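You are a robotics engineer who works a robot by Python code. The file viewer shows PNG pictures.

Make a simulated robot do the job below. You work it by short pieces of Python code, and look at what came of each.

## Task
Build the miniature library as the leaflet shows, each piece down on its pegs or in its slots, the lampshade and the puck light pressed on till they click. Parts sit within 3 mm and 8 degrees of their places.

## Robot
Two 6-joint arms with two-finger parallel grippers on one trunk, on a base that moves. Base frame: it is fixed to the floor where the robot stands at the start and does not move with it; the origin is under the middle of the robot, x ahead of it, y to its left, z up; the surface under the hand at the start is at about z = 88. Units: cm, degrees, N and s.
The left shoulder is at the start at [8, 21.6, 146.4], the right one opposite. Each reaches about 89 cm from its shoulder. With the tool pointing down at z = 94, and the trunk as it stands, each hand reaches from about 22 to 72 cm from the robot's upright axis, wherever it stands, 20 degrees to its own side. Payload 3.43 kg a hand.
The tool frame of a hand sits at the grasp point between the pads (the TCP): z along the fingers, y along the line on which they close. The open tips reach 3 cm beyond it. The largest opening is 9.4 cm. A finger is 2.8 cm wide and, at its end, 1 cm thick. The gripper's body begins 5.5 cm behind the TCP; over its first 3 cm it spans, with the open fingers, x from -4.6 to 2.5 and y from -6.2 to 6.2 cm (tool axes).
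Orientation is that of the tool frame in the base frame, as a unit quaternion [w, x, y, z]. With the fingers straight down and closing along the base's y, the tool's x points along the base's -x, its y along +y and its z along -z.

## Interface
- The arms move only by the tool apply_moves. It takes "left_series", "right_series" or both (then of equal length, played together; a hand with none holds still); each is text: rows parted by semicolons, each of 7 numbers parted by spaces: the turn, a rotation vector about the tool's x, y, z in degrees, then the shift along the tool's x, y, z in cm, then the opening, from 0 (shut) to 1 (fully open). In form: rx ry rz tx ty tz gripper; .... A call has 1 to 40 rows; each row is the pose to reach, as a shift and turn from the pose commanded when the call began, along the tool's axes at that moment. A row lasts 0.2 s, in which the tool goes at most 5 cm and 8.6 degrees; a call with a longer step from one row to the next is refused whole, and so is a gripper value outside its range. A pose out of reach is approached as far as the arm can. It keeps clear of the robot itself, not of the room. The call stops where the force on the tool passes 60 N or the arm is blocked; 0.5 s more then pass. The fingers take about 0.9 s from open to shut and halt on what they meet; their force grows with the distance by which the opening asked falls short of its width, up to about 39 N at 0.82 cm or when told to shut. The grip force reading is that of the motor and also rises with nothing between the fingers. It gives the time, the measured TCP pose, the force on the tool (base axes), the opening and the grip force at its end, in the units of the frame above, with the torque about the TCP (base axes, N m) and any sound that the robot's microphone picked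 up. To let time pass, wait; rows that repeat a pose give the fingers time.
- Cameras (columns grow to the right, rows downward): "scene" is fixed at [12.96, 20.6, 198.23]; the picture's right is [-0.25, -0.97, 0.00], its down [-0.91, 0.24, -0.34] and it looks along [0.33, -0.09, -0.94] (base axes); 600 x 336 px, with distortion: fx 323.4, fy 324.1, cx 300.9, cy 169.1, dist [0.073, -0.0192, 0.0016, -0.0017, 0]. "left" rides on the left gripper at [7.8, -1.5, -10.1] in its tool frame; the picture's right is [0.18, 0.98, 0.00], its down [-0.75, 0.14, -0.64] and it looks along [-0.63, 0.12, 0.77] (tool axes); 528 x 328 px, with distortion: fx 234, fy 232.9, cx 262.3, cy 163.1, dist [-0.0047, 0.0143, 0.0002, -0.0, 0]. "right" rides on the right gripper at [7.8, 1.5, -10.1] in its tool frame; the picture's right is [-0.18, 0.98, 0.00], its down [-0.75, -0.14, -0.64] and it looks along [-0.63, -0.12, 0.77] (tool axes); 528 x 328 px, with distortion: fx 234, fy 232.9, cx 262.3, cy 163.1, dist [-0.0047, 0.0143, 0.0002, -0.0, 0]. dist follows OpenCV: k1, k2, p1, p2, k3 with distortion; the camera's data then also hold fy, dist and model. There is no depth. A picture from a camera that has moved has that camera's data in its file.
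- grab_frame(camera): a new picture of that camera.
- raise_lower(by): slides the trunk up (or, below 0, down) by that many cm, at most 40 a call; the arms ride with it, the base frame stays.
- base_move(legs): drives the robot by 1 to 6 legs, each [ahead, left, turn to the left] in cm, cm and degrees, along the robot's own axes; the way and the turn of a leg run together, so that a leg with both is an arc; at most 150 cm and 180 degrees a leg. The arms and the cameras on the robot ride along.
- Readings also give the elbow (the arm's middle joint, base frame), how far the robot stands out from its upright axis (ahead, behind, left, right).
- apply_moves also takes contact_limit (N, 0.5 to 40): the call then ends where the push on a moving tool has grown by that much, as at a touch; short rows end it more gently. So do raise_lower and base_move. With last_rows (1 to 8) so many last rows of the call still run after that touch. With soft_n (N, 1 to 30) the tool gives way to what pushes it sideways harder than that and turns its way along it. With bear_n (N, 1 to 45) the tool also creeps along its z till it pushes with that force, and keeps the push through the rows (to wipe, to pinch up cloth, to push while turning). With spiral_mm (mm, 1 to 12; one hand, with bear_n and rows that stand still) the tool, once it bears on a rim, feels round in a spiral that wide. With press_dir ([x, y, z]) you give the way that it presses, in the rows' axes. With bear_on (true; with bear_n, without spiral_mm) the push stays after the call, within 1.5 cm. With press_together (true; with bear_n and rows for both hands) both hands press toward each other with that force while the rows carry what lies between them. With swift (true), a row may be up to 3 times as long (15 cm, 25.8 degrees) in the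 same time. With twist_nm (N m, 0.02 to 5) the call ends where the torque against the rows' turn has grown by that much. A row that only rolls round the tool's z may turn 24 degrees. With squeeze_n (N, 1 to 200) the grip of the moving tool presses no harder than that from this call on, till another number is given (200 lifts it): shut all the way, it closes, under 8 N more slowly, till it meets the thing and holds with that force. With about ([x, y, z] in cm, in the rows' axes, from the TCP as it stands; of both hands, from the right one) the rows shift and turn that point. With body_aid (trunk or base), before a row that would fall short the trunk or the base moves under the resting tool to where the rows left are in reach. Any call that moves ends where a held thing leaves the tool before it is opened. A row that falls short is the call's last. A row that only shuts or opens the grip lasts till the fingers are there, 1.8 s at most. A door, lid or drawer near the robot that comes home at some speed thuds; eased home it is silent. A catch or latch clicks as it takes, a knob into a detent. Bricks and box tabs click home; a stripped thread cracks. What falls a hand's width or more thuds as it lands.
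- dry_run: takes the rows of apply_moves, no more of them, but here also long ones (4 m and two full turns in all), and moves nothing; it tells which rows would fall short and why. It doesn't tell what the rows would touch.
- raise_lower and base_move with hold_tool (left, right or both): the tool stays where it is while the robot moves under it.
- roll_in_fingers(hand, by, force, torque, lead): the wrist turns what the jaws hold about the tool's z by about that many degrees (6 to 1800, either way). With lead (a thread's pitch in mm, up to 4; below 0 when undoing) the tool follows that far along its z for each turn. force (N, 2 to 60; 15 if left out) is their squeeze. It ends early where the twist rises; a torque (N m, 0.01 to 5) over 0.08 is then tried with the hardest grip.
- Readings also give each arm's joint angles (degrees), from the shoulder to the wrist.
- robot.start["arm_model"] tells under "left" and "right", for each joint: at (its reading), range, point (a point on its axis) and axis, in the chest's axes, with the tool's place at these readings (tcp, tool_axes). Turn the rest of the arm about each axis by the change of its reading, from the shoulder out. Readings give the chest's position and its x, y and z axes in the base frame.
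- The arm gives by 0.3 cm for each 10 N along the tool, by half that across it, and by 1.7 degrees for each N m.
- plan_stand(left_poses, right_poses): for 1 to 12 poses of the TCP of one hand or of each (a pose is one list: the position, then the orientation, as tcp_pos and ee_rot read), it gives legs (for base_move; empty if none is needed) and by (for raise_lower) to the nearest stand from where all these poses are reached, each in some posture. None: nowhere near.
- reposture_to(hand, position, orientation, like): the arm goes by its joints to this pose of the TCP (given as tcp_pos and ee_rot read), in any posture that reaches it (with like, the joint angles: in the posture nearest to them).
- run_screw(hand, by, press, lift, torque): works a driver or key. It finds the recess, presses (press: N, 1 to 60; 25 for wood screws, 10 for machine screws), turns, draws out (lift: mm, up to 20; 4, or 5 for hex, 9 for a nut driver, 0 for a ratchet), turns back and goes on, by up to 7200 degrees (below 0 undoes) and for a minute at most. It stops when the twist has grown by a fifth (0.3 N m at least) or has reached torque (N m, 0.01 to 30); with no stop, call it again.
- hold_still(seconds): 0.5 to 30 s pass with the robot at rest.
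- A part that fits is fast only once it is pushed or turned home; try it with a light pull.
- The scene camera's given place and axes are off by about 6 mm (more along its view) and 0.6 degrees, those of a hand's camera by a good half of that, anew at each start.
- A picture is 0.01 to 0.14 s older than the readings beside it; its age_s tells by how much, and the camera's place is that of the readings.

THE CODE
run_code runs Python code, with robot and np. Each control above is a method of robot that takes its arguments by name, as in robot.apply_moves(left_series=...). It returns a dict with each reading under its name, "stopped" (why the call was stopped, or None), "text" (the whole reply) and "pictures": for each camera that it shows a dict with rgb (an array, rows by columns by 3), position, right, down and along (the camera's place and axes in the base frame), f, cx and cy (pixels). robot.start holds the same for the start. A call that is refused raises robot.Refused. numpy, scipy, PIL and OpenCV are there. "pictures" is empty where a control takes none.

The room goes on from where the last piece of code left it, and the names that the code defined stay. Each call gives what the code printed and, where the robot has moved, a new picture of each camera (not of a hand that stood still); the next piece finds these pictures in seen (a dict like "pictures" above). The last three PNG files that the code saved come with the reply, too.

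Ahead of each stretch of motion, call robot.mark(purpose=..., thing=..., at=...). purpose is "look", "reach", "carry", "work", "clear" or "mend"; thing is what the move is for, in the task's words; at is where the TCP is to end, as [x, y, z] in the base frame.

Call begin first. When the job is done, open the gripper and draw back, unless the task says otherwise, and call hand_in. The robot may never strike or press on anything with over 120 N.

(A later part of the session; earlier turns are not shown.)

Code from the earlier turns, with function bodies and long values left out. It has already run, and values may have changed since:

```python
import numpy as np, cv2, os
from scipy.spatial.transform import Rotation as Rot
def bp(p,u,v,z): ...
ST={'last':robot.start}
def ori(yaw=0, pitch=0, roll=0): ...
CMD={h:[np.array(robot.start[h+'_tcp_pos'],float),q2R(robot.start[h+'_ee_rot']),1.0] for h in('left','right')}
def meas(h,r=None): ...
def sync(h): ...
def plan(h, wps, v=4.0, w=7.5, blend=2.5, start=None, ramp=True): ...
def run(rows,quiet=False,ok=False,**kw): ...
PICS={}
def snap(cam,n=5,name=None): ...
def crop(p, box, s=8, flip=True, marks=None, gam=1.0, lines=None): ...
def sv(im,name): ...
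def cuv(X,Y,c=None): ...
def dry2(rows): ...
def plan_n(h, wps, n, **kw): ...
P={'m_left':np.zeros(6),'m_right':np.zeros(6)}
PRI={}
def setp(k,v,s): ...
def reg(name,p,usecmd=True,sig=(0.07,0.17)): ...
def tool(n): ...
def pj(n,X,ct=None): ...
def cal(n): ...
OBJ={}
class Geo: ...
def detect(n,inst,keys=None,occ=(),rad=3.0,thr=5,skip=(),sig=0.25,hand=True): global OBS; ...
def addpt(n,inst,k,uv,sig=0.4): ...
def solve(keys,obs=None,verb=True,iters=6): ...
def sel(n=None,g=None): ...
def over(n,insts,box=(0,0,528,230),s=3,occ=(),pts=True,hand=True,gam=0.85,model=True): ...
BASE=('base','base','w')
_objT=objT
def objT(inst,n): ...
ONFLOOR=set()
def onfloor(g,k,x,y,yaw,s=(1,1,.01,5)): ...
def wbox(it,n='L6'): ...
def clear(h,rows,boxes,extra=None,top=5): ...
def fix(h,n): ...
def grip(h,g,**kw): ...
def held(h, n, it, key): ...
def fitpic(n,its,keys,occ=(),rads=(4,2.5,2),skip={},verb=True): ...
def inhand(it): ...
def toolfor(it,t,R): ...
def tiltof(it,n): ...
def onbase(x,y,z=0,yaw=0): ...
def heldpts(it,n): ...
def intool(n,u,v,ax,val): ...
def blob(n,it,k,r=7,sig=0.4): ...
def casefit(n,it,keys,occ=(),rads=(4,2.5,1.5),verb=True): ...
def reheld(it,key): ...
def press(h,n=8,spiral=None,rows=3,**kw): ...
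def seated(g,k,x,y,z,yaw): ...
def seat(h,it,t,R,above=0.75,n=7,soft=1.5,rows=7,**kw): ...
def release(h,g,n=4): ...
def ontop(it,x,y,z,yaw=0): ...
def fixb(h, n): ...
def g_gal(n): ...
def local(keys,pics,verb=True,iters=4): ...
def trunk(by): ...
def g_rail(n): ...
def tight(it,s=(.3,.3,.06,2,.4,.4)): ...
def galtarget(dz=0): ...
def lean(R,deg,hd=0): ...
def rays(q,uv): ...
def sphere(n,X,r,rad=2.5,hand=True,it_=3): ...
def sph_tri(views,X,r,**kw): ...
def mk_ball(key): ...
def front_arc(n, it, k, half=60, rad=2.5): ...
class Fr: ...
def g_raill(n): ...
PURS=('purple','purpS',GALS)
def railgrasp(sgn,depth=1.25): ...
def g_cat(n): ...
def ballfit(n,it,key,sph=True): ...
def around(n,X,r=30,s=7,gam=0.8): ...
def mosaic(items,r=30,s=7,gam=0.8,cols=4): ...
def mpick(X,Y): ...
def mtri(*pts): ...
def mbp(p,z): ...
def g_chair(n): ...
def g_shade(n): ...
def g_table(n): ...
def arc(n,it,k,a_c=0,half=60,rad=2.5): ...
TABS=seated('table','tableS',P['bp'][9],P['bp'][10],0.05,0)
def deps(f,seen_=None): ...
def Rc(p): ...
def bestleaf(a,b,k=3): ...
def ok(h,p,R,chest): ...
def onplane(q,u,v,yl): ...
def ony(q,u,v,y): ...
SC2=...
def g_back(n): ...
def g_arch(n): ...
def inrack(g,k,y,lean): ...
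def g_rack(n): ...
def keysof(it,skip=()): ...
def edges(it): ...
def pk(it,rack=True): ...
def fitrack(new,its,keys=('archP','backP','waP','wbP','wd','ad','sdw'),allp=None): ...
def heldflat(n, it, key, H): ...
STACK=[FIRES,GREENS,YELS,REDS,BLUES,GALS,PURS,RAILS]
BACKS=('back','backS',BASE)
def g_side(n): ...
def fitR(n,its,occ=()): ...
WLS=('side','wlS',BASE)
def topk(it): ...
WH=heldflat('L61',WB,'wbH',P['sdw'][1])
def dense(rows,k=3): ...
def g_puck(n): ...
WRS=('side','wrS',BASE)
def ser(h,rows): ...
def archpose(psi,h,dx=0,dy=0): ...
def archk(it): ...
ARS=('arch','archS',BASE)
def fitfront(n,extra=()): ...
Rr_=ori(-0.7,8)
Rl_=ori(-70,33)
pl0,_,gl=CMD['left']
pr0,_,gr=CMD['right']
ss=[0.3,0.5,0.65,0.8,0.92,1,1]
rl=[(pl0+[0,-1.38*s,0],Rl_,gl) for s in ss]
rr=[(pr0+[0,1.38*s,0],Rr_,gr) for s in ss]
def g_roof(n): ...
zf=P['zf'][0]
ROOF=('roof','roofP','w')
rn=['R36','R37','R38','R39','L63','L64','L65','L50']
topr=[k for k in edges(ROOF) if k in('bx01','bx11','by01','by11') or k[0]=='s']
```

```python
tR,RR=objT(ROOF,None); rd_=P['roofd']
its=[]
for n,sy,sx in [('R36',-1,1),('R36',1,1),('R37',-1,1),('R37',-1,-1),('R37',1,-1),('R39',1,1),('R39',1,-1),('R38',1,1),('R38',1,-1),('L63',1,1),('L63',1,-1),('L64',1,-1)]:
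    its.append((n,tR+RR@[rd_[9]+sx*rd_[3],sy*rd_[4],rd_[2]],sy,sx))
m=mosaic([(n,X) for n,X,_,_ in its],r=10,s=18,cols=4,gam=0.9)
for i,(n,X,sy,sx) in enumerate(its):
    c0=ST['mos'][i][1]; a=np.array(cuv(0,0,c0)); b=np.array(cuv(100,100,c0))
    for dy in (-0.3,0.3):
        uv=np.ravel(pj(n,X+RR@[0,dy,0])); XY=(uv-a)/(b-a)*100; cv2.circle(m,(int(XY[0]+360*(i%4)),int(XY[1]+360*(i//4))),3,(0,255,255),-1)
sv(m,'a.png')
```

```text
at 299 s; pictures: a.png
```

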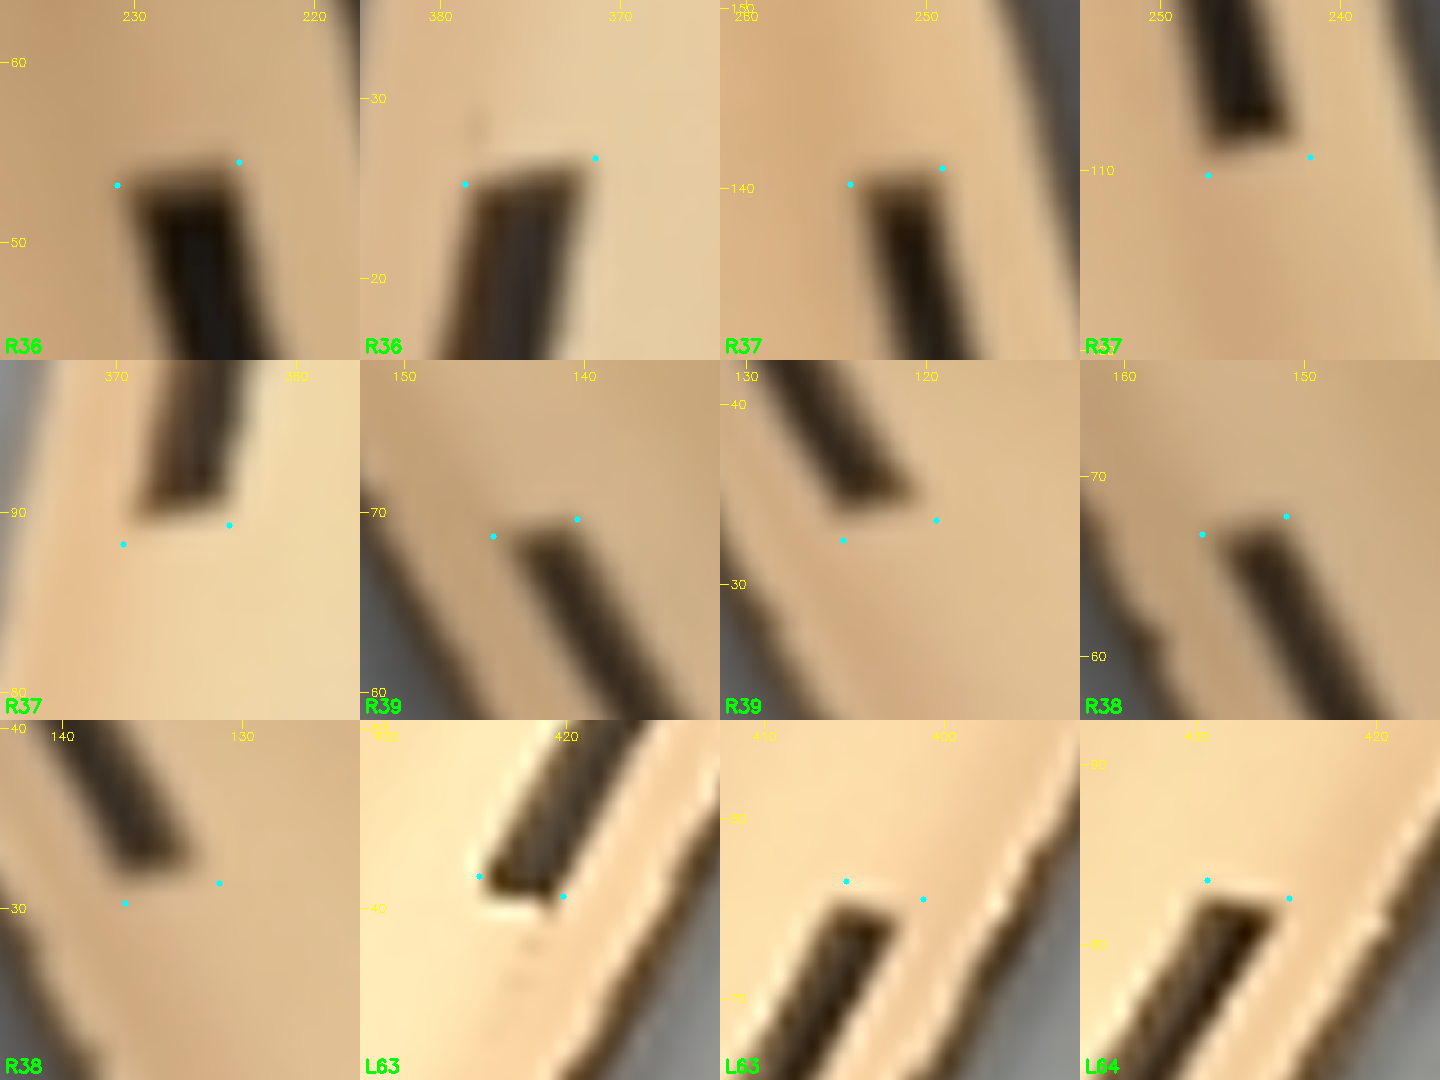

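```python
P['roofd'][[3,9]]=[2.02,0.025]; PRI['roofd'][0][[3,9]]=[2.02,0.025]; PRI['roofd'][1][[3,9]]=0.02
tR,RR=objT(ROOF,None); rd_=P['roofd']; PR=8
Rg=Rot.from_matrix(RR)*ori(0,PR); pg=tR+RR@[rd_[10]+0.35,0,rd_[2]+0.15+1.4*np.sin(np.radians(PR))]-3*Rg.apply([0,0,1.]); hov=pg+RR@[-0.5,0,3.2]; print(pg,hov)
sync('left'); sync('right'); CMD['left'][2]=0.05; CMD['right'][2]=0.8
pl0=CMD['left'][0]; pr0=CMD['right'][0]
rr=plan('right',[(pr0+[0,-3,0],Rr_,0.8),(hov+[0,2.5,3.5],Rg,0.72),(hov,Rg,0.7)],v=3.6,blend=2)
obs=np.array([60,24,111.0])
rl=plan_n('left',[(pl0+[0.3,2.5,0.3],Rl_,0.05),(obs,ori(-75,33),0.18)],len(rr),blend=1.5)
print(len(rr),len(rl)); assert dry2({'left':rl,'right':rr})
robot.mark(purpose='reach',thing='roof',at=[float(x) for x in hov])
r=run({'left':rl,'right':rr})
reg('L79',snap('left'),False); reg('R40',snap('right'),False)
sv(over('L79',[ARS,WLS,WRS,BACKS,BASE],box=(0,0,400,230),s=3.7,gam=0.8,occ=STACK),'a.png')
sv(over('R40',[ROOF],box=(100,0,440,220),s=4,gam=1),'b.png')
```

```text
[ 58.71979861 -28.26762631  93.20406315] [ 58.22243792 -28.03568271  96.39605853]
9 9
left tcp [ 59.85  24.06 111.1 ] z [ 0.14  -0.529 -0.837] yaw -75.2 F [0.0, -0.2, 0.8] T [-0.04, -0.01, 0.0] w 1.71 gf 0.0 J [15.1, 27.2, 0.0, 84.6, 35.1, -108.3, -78.1]
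right tcp [ 58.07 -27.91  96.54] z [ 0.139 -0.073 -0.988] yaw -1.4 F [0.4, 0.3, 1.0] T [-0.03, -0.01, 0.04] w 6.59 gf 0.0 J [6.2, 19.0, 0.0, 76.5, -3.2, -87.2, -4.9]
t 301.4 chest [0.2, -0.05, 150.37] stopped: None ["left joints allow a turn about the tool's z of: [90.0, -250.0]", "right joints allow a turn about the tool's z of: [170.0, -160.0]"]
at 301 s; pictures: scene, right, left, a.png, b.png
```

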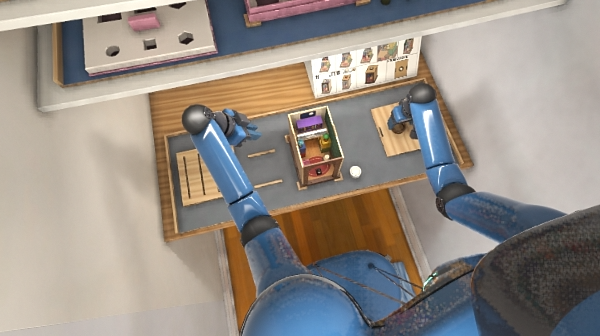

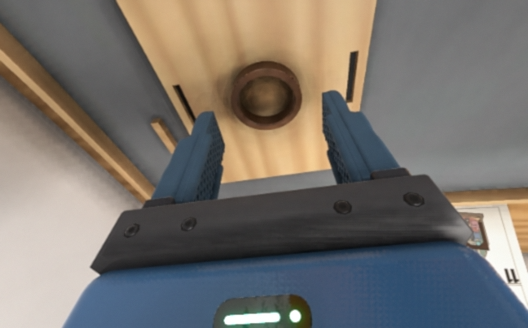

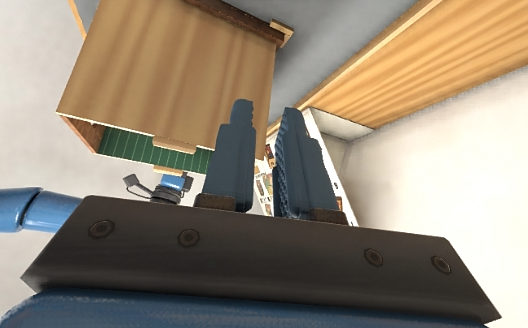

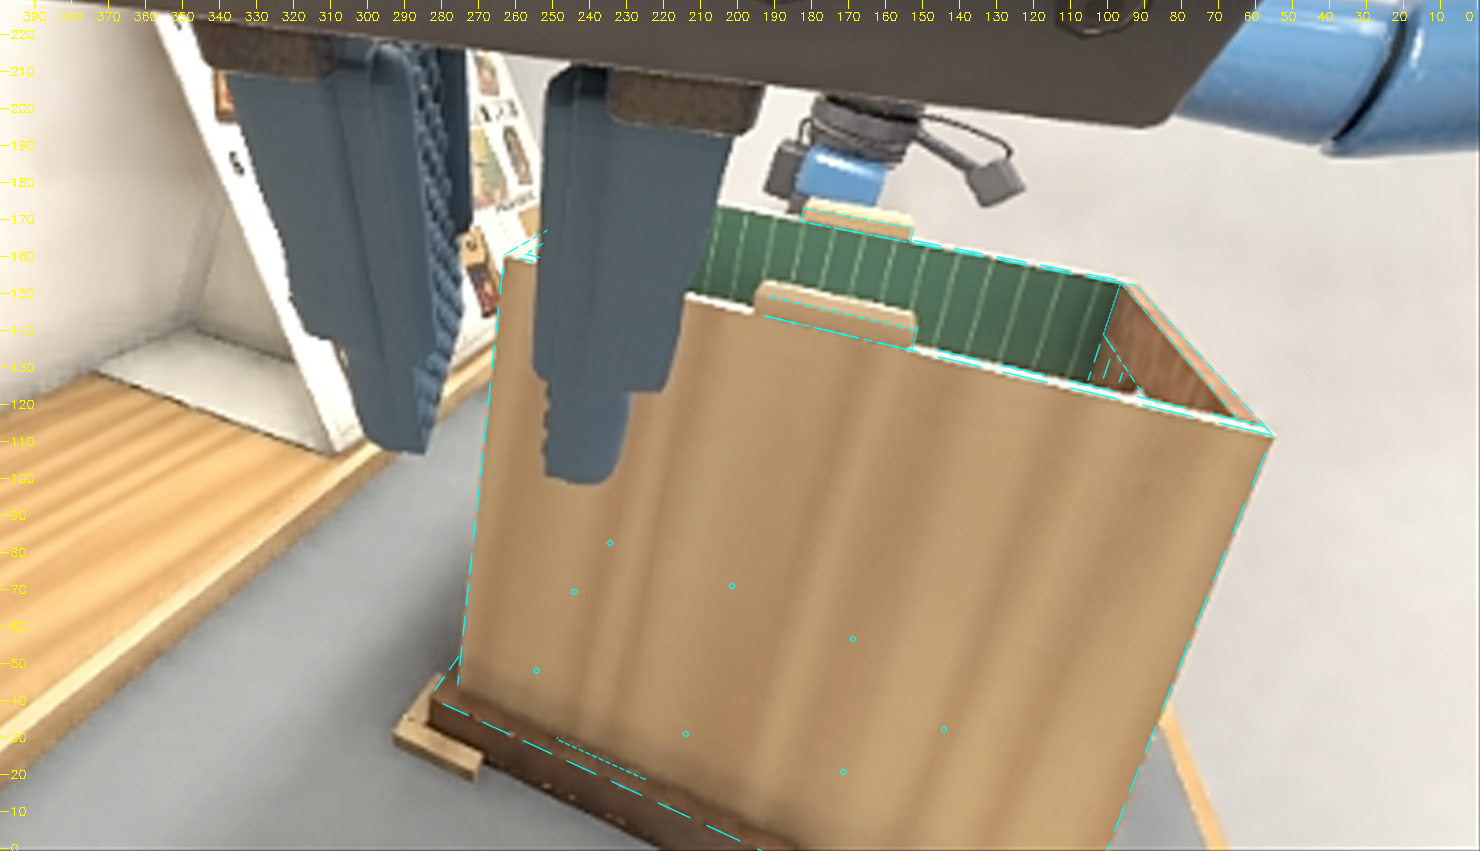

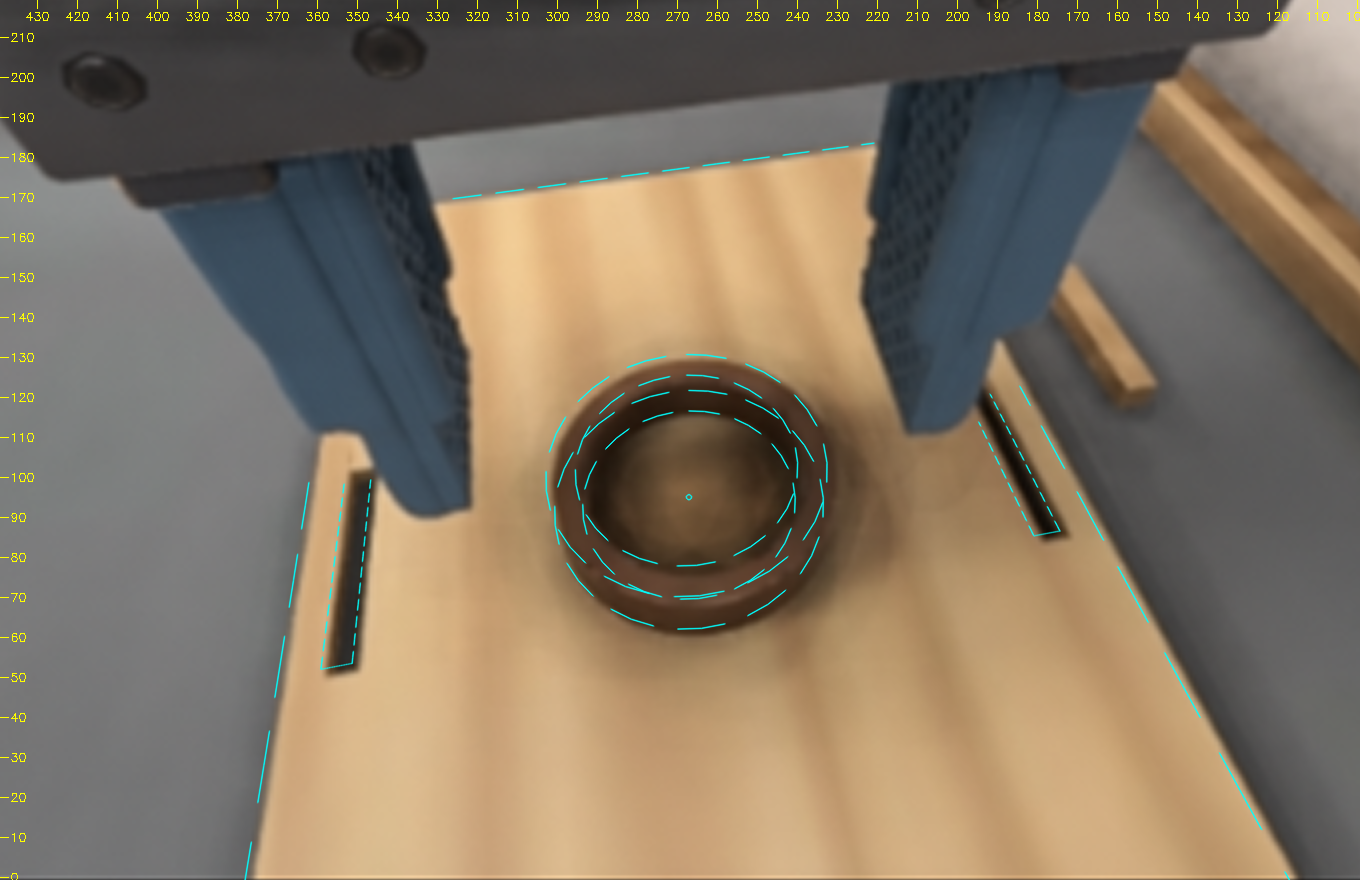

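```python
def roofobs(n,it,rad,occ=()):
    detect(n,it,keys=topr,rad=rad,occ=occ); arc(n,it,'ro',180,90,rad); arc(n,it,'rb',0,70,rad); arc(n,it,'ri',180,70,rad)
rn2=rn+['R40']
for rad in (3,2,1.5):
    roofobs('R40',ROOF,rad)
    solve(['roofP','roofd']+['p_'+n for n in('R36','R37','R38','R39','R40')],sel(rn2,['roof']),verb=rad==1.5)
tR,RR=objT(ROOF,None); rd_=P['roofd']
Rg=Rot.from_matrix(RR)*ori(0,PR); pg=tR+RR@[rd_[10]+0.35,0,rd_[2]+0.17+1.4*np.sin(np.radians(PR))]-3*Rg.apply([0,0,1.]); print(pg)
fix('right','R40')
rows=plan('right',[(pg+RR@[-0.1,0,1.6],Rg,0.66),(pg,Rg,0.64)],v=1.4,blend=0.8); assert dry2({'right':rows})
robot.mark(purpose='reach',thing='roof',at=[float(x) for x in pg])
r=run({'right':rows},contact_limit=4,ok=True)
reg('R41',snap('right'),False)
for rad in (3,1.5): roofobs('R41',ROOF,rad); solve(['p_R41'],sel(['R41']),verb=rad==1.5)
print(tool('R41')[0]-pg)
sv(over('R41',[ROOF],box=(100,0,440,220),s=4,gam=0.8),'b.png')
```

```text
rms 0.32 med 0.14 n 4169
  roofP [58.75, -28.55, 89.38, -1.28, -3.93, 0.0] +- [0.01, 0.02, 0.03, 0.07, 0.07, 0.09]
  roofd [10.07, 7.28, 0.5, 2.01, 6.34, 0.26, 2.57, 2.03, 1.16, 0.03, 0.03] +- [0.01, 0.01, 0.01, 0.01, 0.01, 0.0, 0.01, 0.0, 0.01, 0.01, 0.01]
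  p_R36 [0.05, 0.04, -0.02, 0.05, -0.05, 0.1] +- [0.03, 0.03, 0.03, 0.12, 0.12, 0.1]
  p_R37 [0.12, 0.06, 0.07, 0.09, -0.01, -0.01] +- [0.03, 0.04, 0.03, 0.13, 0.11, 0.09]
  p_R38 [0.0, 0.01, 0.02, -0.15, -0.12, -0.05] +- [0.05, 0.03, 0.05, 0.09, 0.11, 0.1]
  p_R39 [0.02, 0.12, 0.02, -0.12, -0.12, 0.01] +- [0.05, 0.03, 0.05, 0.08, 0.1, 0.1]
  p_R40 [0.15, 0.08, -0.02, 0.08, -0.0, 0.03] +- [0.02, 0.03, 0.02, 0.12, 0.1, 0.09]
[ 58.71384159 -28.28698659  93.20799916]
fix [-0.08  0.14  0.1 ] [ 0.08 -0.05 -0.18]
right tcp [ 58.66 -28.33  93.14] z [ 0.137 -0.073 -0.988] yaw -1.4 F [-0.7, 0.6, 0.2] T [0.0, 0.01, -0.01] w 6.19 gf 0.0 J [6.5, 20.7, 0.0, 68.0, -3.2, -80.5, -4.9]
t 303.6 chest [0.21, -0.05, 150.37] stopped: None ["right joints allow a turn about the tool's z of: [170.0, -160.0]"]
rms 0.36 med 0.17 n 456
  p_R41 [0.11, 0.12, 0.01, 0.08, 0.0, 0.02] +- [0.01, 0.01, 0.01, 0.1, 0.11, 0.07]
[ 0.03301757  0.04369054 -0.04952054]
at 304 s; pictures: scene, right, b.png
```

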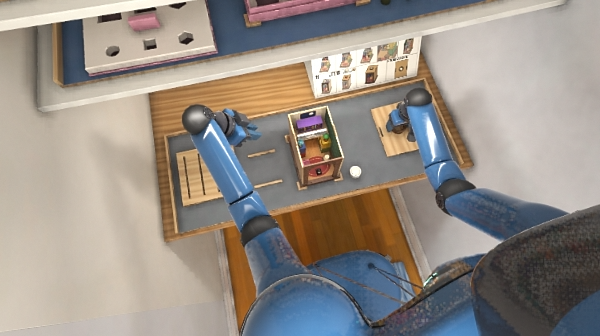

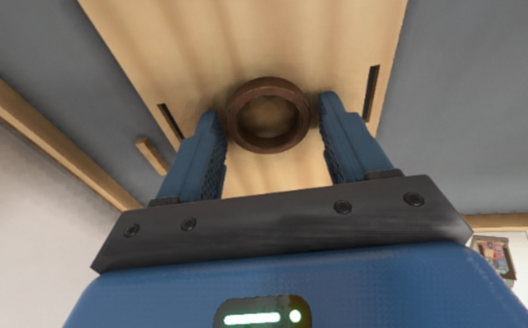

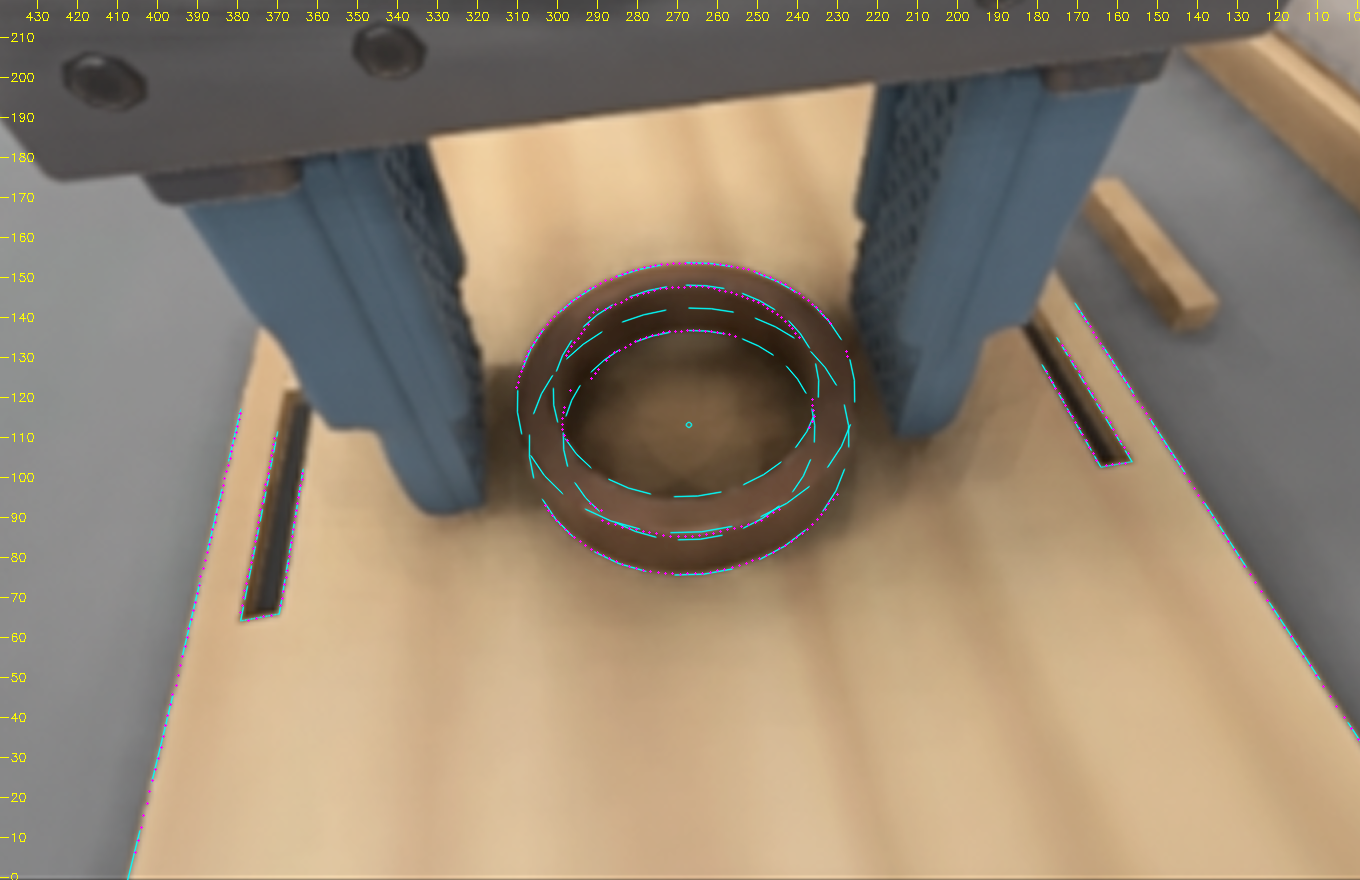

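```python
r=grip('right',0.0,squeeze_n=35)
reg('R42',snap('right'),False)
FH=held('right','R41',ROOF,'roofH'); tight(FH,(.1,.1,.1,1,1,1))
for rad in (3,2,1.5): roofobs('R42',FH,rad); solve(['roofH'],sel(['R42']),verb=rad==1.5)
fix('right','R41')
zw=16.5; xT=-0.35
tF,RF=onbase(xT-P['roofd'][9],0.0,zw,0); pF,RtF=toolfor(FH,tF,RF); print(pF,RtF.apply([0,0,1.]))
p0,R0_,_=CMD['right']
lift=[(p0+[0,0,z],R0_,0.0) for z in (0.4,1.1,2.0)]
wps=[(p0+[0.2,0.5,5],RtF,None),(np.array([61.5,-19,111.5]),RtF,None),(np.array([60,-11,113.2]),RtF,None),(pF+[0.5,-2,2.3],RtF,None),(pF+[0,0,2.0],RtF,None)]
rows=lift+plan('right',wps,v=3.0,w=5,blend=2.5,start=lift[-1]); print(len(rows),dry2({'right':rows}))
OB=SC2+sum([wbox(x) for x in (BACKS,WLS,WRS,ARS)],[])
clear('right',dense(rows[3:],2),OB,heldpts(FH,'R42'),top=8)
ch=ST['last']['chest position']; print([ok('right',r_[0],r_[1],ch)[0][[1,3,5]].tolist() for r_ in rows[8::2]])
```

```text
right tcp [ 58.7  -28.36  93.15] z [ 0.137 -0.073 -0.988] yaw -1.4 F [-0.8, 0.4, 0.7] T [-0.04, -0.03, -0.03] w 5.16 gf 34.9 J [6.5, 20.8, 0.0, 67.9, -3.3, -80.6, -4.9]
t 304.5 chest [0.19, -0.04, 150.37] stopped: None ["right joints allow a turn about the tool's z of: [170.0, -160.0]"]
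rms 0.36 med 0.16 n 496
  roofH [-0.01, 0.01, -3.85, -0.03, 0.01, -0.09] +- [0.01, 0.01, 0.01, 0.08, 0.14, 0.14]
fix [ 0.03  0.04 -0.05] [ 0.05  0.17 -0.14]
[ 55.60394161   4.91528941 110.8718571 ] [ 0.13458708 -0.00119666 -0.99090105]
20 True
[('held', 'wlS', 1.0), ('held', 'wrS', 1.08), ('wrist', 'shelf', 1.42), ('held', 'archS', 1.98), ('held', 'backS', 2.0), ('tip-', 'wrS', 2.05), ('tip+', 'wrS', 2.06), ('held', 'floor', 2.92)]
[[26.0, 87.0, -105.0], [29.0, 89.0, -110.0], [29.0, 91.0, -113.0], [29.0, 91.0, -113.0], [30.0, 90.0, -113.0], [31.0, 87.0, -112.0]]
at 305 s; pictures: scene, right
```

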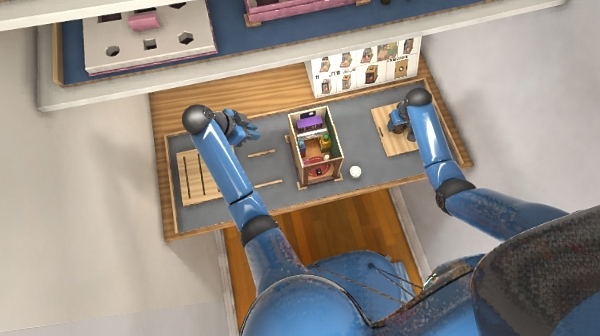

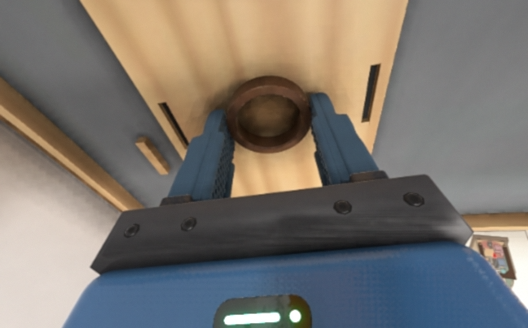

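```python
import inspect
print(len(rows), pF, tF)
print(CMD['right'][0], CMD['right'][2], meas('right'))
print(P['roofd'], P['pkd'], P['roofH'])
print(rows[0], rows[-1])
```

```text
20 [ 55.60394161   4.91528941 110.8718571 ] [ 55.58375813   4.92076505 107.02071603]
[ 58.74685917 -28.24329605  93.15847862] 0.0 (array([ 58.7 , -28.36,  93.15]), Rotation.from_matrix(array([[-0.99027961,  0.02490387,  0.13684328],
                            [ 0.01496952,  0.99720846, -0.07315186],
                            [-0.13828305, -0.07039231, -0.98788801]])))
[10.07078496  7.28303676  0.50001922  2.00878867  6.34443503  0.2561745
  2.57325836  2.03024838  1.16476016  0.02604888  0.03259785] [2.00049117 2.09847794 1.5        1.9375306 ] [-0.01442764  0.00601633 -3.85116613 -0.02610148  0.0113592  -0.08651255]
(array([ 58.74685917, -28.24329605,  93.55847862]), Rotation.from_matrix(array([[-0.99040353,  0.02450653,  0.13601571],
                            [ 0.01500663,  0.99740348, -0.07043508],
                            [-0.13738867, -0.06771802, -0.98819969]])), 0.0) (array([ 55.60394161,   4.91528941, 112.8718571 ]), Rotation.from_matrix(array([[-9.90813735e-01,  1.32083189e-02,  1.34587082e-01],
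                            [ 1.31670651e-02,  9.99912594e-01, -1.19666391e-03],
                            [-1.34591124e-01,  5.86445820e-04, -9.90901047e-01]])), 0.0)
at 305 s; pictures: none, as the robot has not moved
```

```python
for r in rows: print(np.round(r[0],2), end=' ')
print()
robot.mark(purpose='carry',thing='roof',at=[float(x) for x in pF])
r=run({'right':rows})
print(meas('right'))
```

```text
[ 58.75 -28.24  93.56] [ 58.75 -28.24  94.26] [ 58.75 -28.24  95.16] [ 58.81 -28.09  96.08] [ 59.   -27.54  98.24] [ 59.44 -26.07 100.71] [ 59.9  -24.48 103.13] [ 60.36 -22.89 105.56] [ 60.83 -21.31 107.98] [ 61.24 -19.66 110.32] [ 61.18 -17.42 111.78] [ 60.68 -14.63 112.43] [ 60.13 -11.8  112.97] [ 59.43  -8.98 113.19] [ 58.64  -6.15 113.19] [ 57.85  -3.32 113.18] [ 57.06  -0.5  113.18] [ 56.27   2.33 113.17] [ 55.78   4.21 112.98] [ 55.6    4.92 112.87] 
right tcp [ 55.45   4.75 112.62] z [ 0.136 -0.003 -0.991] yaw -0.5 F [-0.3, -0.4, -1.8] T [0.0, -0.01, 0.03] w 5.16 gf 34.5 J [-30.6, 31.1, 0.0, 87.0, -4.5, -111.4, 29.2]
t 309.0 chest [0.23, -0.06, 150.37] stopped: None ["right joints allow a turn about the tool's z of: [140.0, -200.0]"]
(array([ 55.45,   4.75, 112.62]), Rotation.from_matrix(array([[-0.99072598,  0.00811477,  0.13563252],
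                            [ 0.00784294,  0.99996602, -0.00253836],
                            [-0.13564851, -0.00145106, -0.99075596]])))
at 309 s; pictures: scene, right
```

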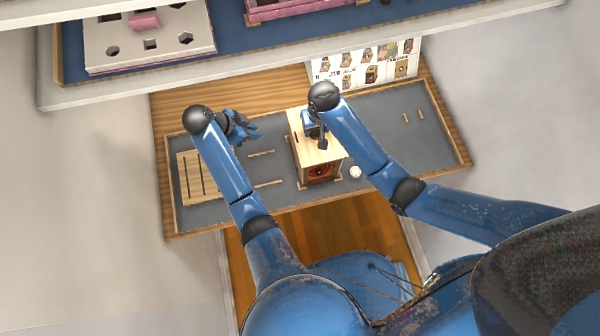

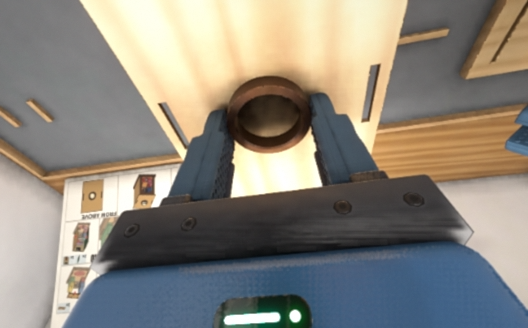

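```python
reg('R43',snap('right'),False); reg('L80',snap('left'),False)
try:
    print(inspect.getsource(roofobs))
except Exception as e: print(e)
print(type(FH), FH if len(str(FH))<1500 else str(FH)[:1500])
print([k for k in P if k.startswith('p_')][-8:])
print(P.get('p_R42'),P.get('p_R43'),P.get('p_L79'),P.get('p_L80'))
sv(crop(PICS['L80'],(0,0,528,328),2),'a.png') if False else None
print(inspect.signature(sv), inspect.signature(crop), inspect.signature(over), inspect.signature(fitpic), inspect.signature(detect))
```

```text
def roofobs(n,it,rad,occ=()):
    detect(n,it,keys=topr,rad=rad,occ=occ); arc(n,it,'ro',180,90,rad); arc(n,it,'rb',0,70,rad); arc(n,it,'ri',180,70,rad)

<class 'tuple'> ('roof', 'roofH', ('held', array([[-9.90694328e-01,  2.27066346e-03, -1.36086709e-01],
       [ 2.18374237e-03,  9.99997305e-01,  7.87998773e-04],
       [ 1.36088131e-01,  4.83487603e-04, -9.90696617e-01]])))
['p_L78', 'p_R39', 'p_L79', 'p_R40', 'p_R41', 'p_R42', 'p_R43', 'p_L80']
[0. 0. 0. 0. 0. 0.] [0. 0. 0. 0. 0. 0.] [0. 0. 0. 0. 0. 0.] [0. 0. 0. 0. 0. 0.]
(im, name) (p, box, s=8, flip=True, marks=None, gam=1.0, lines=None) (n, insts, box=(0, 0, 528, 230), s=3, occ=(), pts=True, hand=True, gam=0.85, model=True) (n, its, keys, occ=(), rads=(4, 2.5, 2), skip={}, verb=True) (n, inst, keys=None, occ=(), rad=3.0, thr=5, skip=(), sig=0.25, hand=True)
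at 309 s; pictures: none, as the robot has not moved
```

```python
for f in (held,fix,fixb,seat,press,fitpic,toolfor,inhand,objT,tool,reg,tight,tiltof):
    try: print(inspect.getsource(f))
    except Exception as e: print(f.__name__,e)
sv(over('L80',[FH,WLS,WRS,ARS,BACKS],(0,0,528,328),2.5),'a.png')
sv(over('R43',[FH],(0,0,528,230),2.5),'b.png')
```

```text
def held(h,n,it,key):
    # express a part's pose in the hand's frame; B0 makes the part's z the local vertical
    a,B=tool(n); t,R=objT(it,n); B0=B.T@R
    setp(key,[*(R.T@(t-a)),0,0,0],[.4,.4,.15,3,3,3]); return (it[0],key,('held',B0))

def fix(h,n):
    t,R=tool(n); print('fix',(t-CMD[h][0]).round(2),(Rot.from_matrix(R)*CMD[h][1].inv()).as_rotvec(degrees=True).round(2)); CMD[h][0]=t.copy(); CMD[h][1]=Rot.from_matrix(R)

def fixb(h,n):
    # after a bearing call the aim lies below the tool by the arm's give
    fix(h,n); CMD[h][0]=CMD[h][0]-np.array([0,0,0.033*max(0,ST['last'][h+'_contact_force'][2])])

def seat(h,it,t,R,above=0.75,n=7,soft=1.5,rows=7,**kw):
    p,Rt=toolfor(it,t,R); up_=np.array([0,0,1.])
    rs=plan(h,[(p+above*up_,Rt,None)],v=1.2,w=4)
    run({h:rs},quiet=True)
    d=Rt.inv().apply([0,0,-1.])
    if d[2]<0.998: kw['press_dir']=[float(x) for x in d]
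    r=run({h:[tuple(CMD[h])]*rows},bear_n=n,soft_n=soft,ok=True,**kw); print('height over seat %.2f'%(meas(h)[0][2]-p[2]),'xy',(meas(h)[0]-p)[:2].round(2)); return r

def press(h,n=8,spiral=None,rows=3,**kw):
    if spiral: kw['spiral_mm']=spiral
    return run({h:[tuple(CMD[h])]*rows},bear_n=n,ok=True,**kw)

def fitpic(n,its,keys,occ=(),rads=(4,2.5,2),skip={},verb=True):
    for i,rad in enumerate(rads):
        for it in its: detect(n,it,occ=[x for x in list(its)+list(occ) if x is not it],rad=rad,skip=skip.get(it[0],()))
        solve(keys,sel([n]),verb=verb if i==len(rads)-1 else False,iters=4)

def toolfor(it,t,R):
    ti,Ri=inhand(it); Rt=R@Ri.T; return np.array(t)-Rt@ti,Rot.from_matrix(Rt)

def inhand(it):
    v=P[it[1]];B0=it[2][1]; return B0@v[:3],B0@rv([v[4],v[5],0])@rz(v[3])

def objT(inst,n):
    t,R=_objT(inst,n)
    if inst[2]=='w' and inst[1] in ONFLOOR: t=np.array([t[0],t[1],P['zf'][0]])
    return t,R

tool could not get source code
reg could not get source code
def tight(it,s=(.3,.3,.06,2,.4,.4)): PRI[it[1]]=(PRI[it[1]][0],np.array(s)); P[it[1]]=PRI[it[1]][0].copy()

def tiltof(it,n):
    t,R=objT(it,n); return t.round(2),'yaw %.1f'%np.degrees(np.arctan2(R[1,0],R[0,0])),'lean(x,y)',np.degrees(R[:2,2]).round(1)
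at 309 s; pictures: a.png, b.png
```

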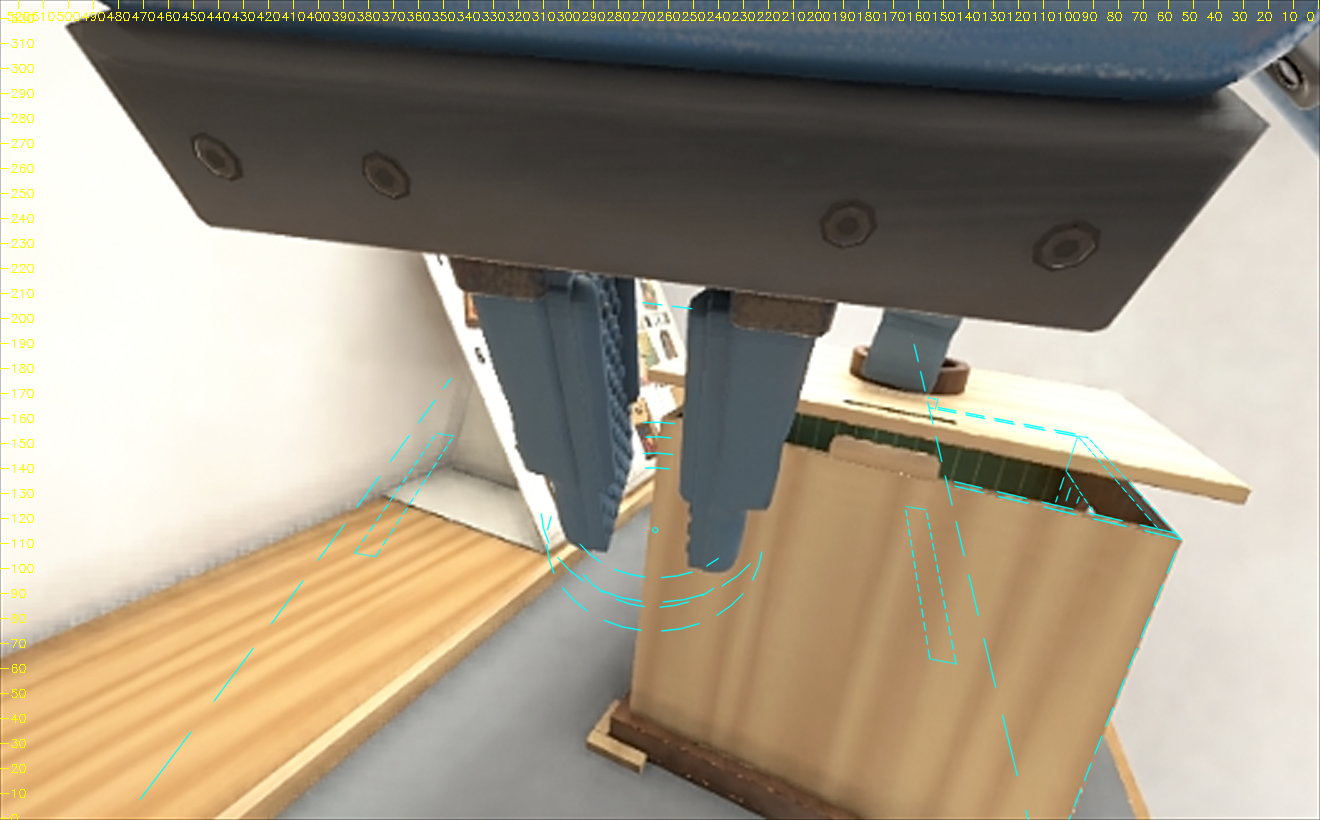

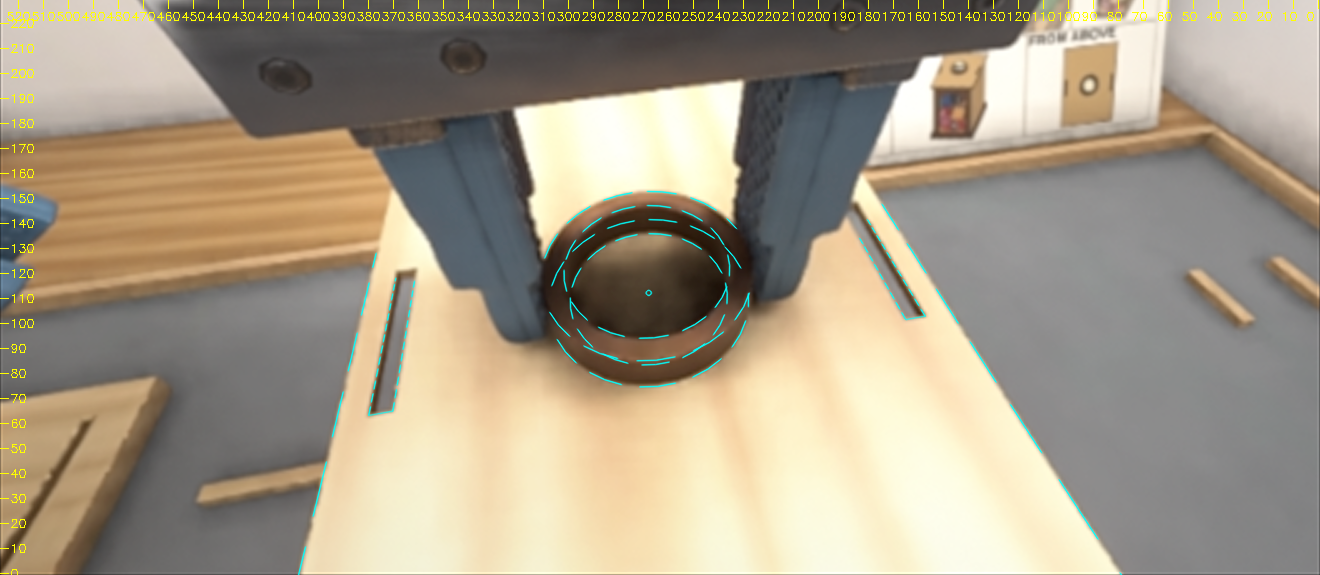

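```python
print(tool('R43')[0], CMD['right'][0], tool('R42')[0])
for rad in (3,2): 
    roofobs('R43',FH,rad); solve(['roofH'],sel(['R43']),verb=rad==2,iters=4)
print(P['roofH']); print(tiltof(FH,'R43'), tF, np.degrees(np.arctan2(RF[1,0],RF[0,0])))
print(WLS,WRS,ARS,BACKS,ROOF,TABS, sep='\n')
print(P[ROOF[1]], P[WLS[1]])
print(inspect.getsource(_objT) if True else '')
```

```text
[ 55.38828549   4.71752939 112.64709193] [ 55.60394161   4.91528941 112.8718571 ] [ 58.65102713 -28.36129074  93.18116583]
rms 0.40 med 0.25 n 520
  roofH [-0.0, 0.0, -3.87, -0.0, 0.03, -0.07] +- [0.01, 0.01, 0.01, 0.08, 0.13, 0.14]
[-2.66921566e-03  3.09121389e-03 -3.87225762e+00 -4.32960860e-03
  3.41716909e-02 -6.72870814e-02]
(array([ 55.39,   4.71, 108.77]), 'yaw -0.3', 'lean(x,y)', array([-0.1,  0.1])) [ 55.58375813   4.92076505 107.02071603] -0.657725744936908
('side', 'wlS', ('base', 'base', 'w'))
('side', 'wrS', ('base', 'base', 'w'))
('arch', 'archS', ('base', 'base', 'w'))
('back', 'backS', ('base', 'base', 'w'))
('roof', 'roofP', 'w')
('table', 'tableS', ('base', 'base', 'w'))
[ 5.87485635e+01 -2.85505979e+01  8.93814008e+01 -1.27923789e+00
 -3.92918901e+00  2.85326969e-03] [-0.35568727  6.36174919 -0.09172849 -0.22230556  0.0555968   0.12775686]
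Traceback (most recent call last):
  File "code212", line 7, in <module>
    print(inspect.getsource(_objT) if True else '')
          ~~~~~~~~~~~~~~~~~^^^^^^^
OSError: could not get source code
at 309 s; pictures: none, as the robot has not moved
```

```python
t,R=objT(FH,'R43')
setp('roofW',[*t,np.degrees(np.arctan2(R[1,0],R[0,0])),0,0],[.4,.4,.3,1.5,.3,.3])
RW=('roof','roofW','w')
print(objT(RW,'L80'))
sv(over('L80',[RW,WLS,WRS,ARS,BACKS,BASE],(10,0,310,220),4.4),'a.png')
sv(crop(PICS['L80'],(20,100,280,200),5),'b.png')
```

```text
(array([ 55.38787001,   4.70932844, 108.77484087]), array([[ 0.99998619,  0.00525505,  0.        ],
       [-0.00525505,  0.99998619,  0.        ],
       [ 0.        ,  0.        ,  1.        ]]))
at 309 s; pictures: a.png, b.png
```

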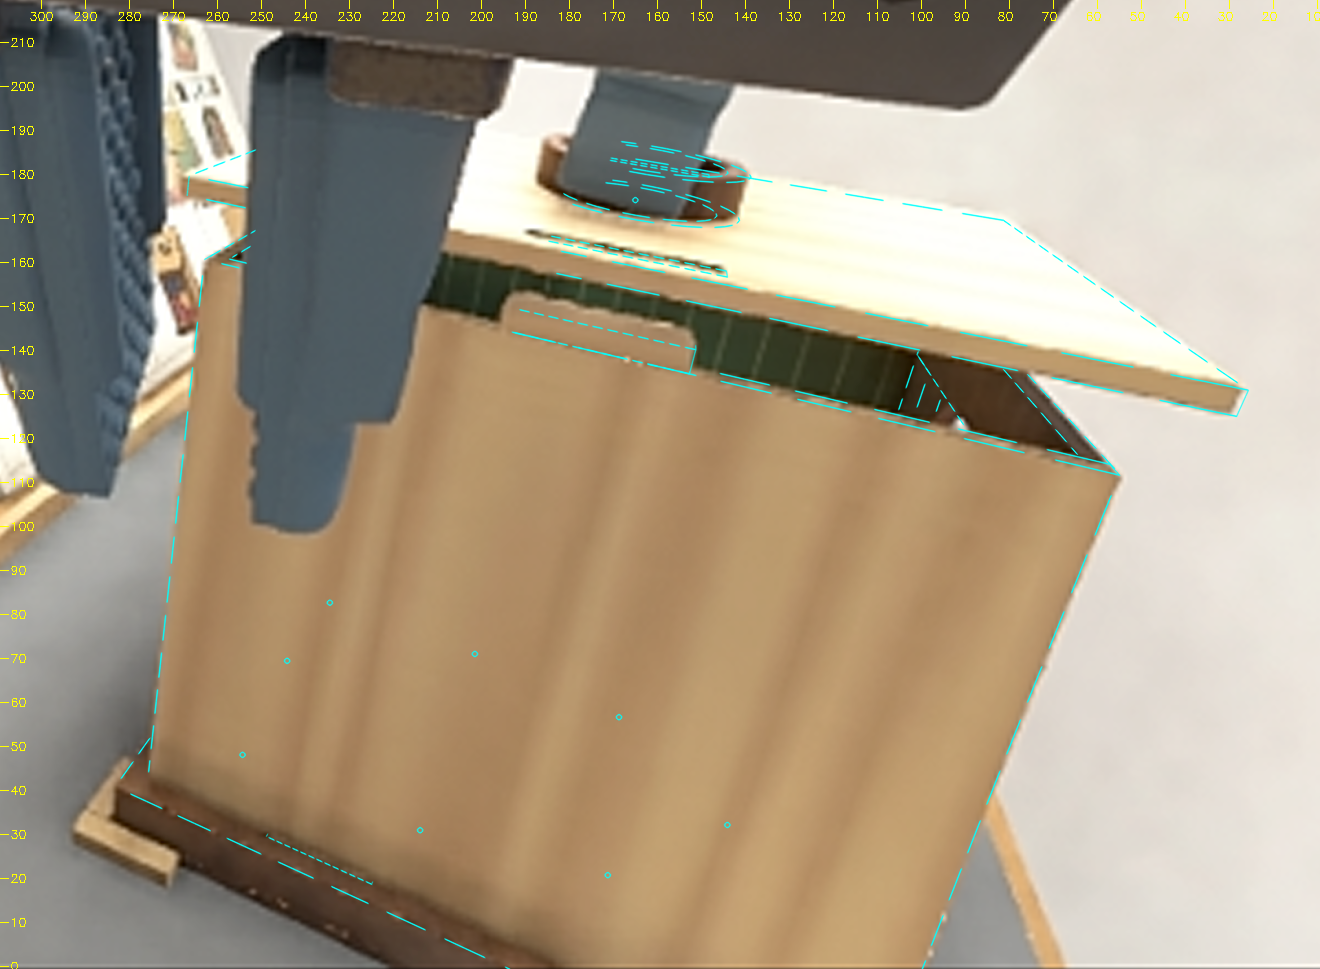

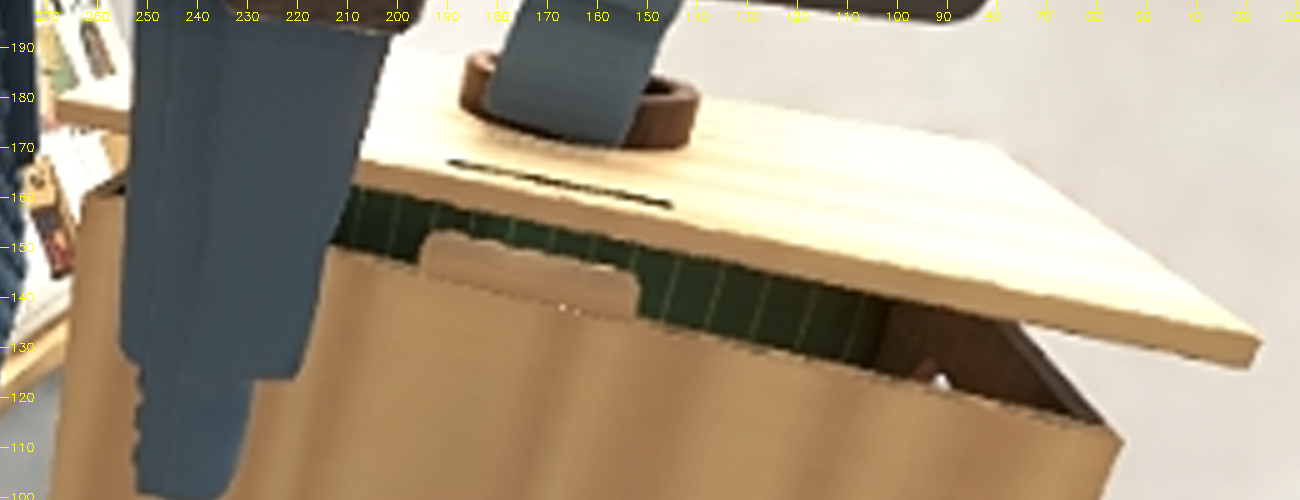

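```python
def ks(it,n):
    return list(edges(it,n)) if False else None
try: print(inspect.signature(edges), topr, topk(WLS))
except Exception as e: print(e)
for rad in (3,2,1.5):
    detect('L80',WLS,occ=[RW],rad=rad); detect('L80',BASE,occ=[WLS,RW,ARS,BACKS,WRS],rad=rad); detect('L80',ARS,occ=[WLS,RW],rad=rad); detect('L80',RW,rad=rad)
    solve(['p_L80','roofW'],sel(['L80']),verb=rad==1.5,iters=4)
print(tiltof(RW,'L80'), tF)
sv(over('L80',[RW,WLS,WRS,ARS,BACKS,BASE],(10,0,310,220),4.4),'a.png')
```

```text
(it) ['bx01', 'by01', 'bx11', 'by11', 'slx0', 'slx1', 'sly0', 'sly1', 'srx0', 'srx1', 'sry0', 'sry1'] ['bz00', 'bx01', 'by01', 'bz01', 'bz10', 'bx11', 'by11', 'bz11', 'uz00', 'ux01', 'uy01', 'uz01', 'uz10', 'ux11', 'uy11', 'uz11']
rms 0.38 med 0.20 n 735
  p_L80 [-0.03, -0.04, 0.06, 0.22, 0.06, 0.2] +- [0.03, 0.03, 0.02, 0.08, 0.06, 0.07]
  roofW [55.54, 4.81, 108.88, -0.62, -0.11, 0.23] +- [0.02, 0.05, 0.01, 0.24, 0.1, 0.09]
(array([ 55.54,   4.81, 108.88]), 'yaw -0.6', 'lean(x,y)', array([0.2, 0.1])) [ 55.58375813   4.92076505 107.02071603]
at 309 s; pictures: a.png
```

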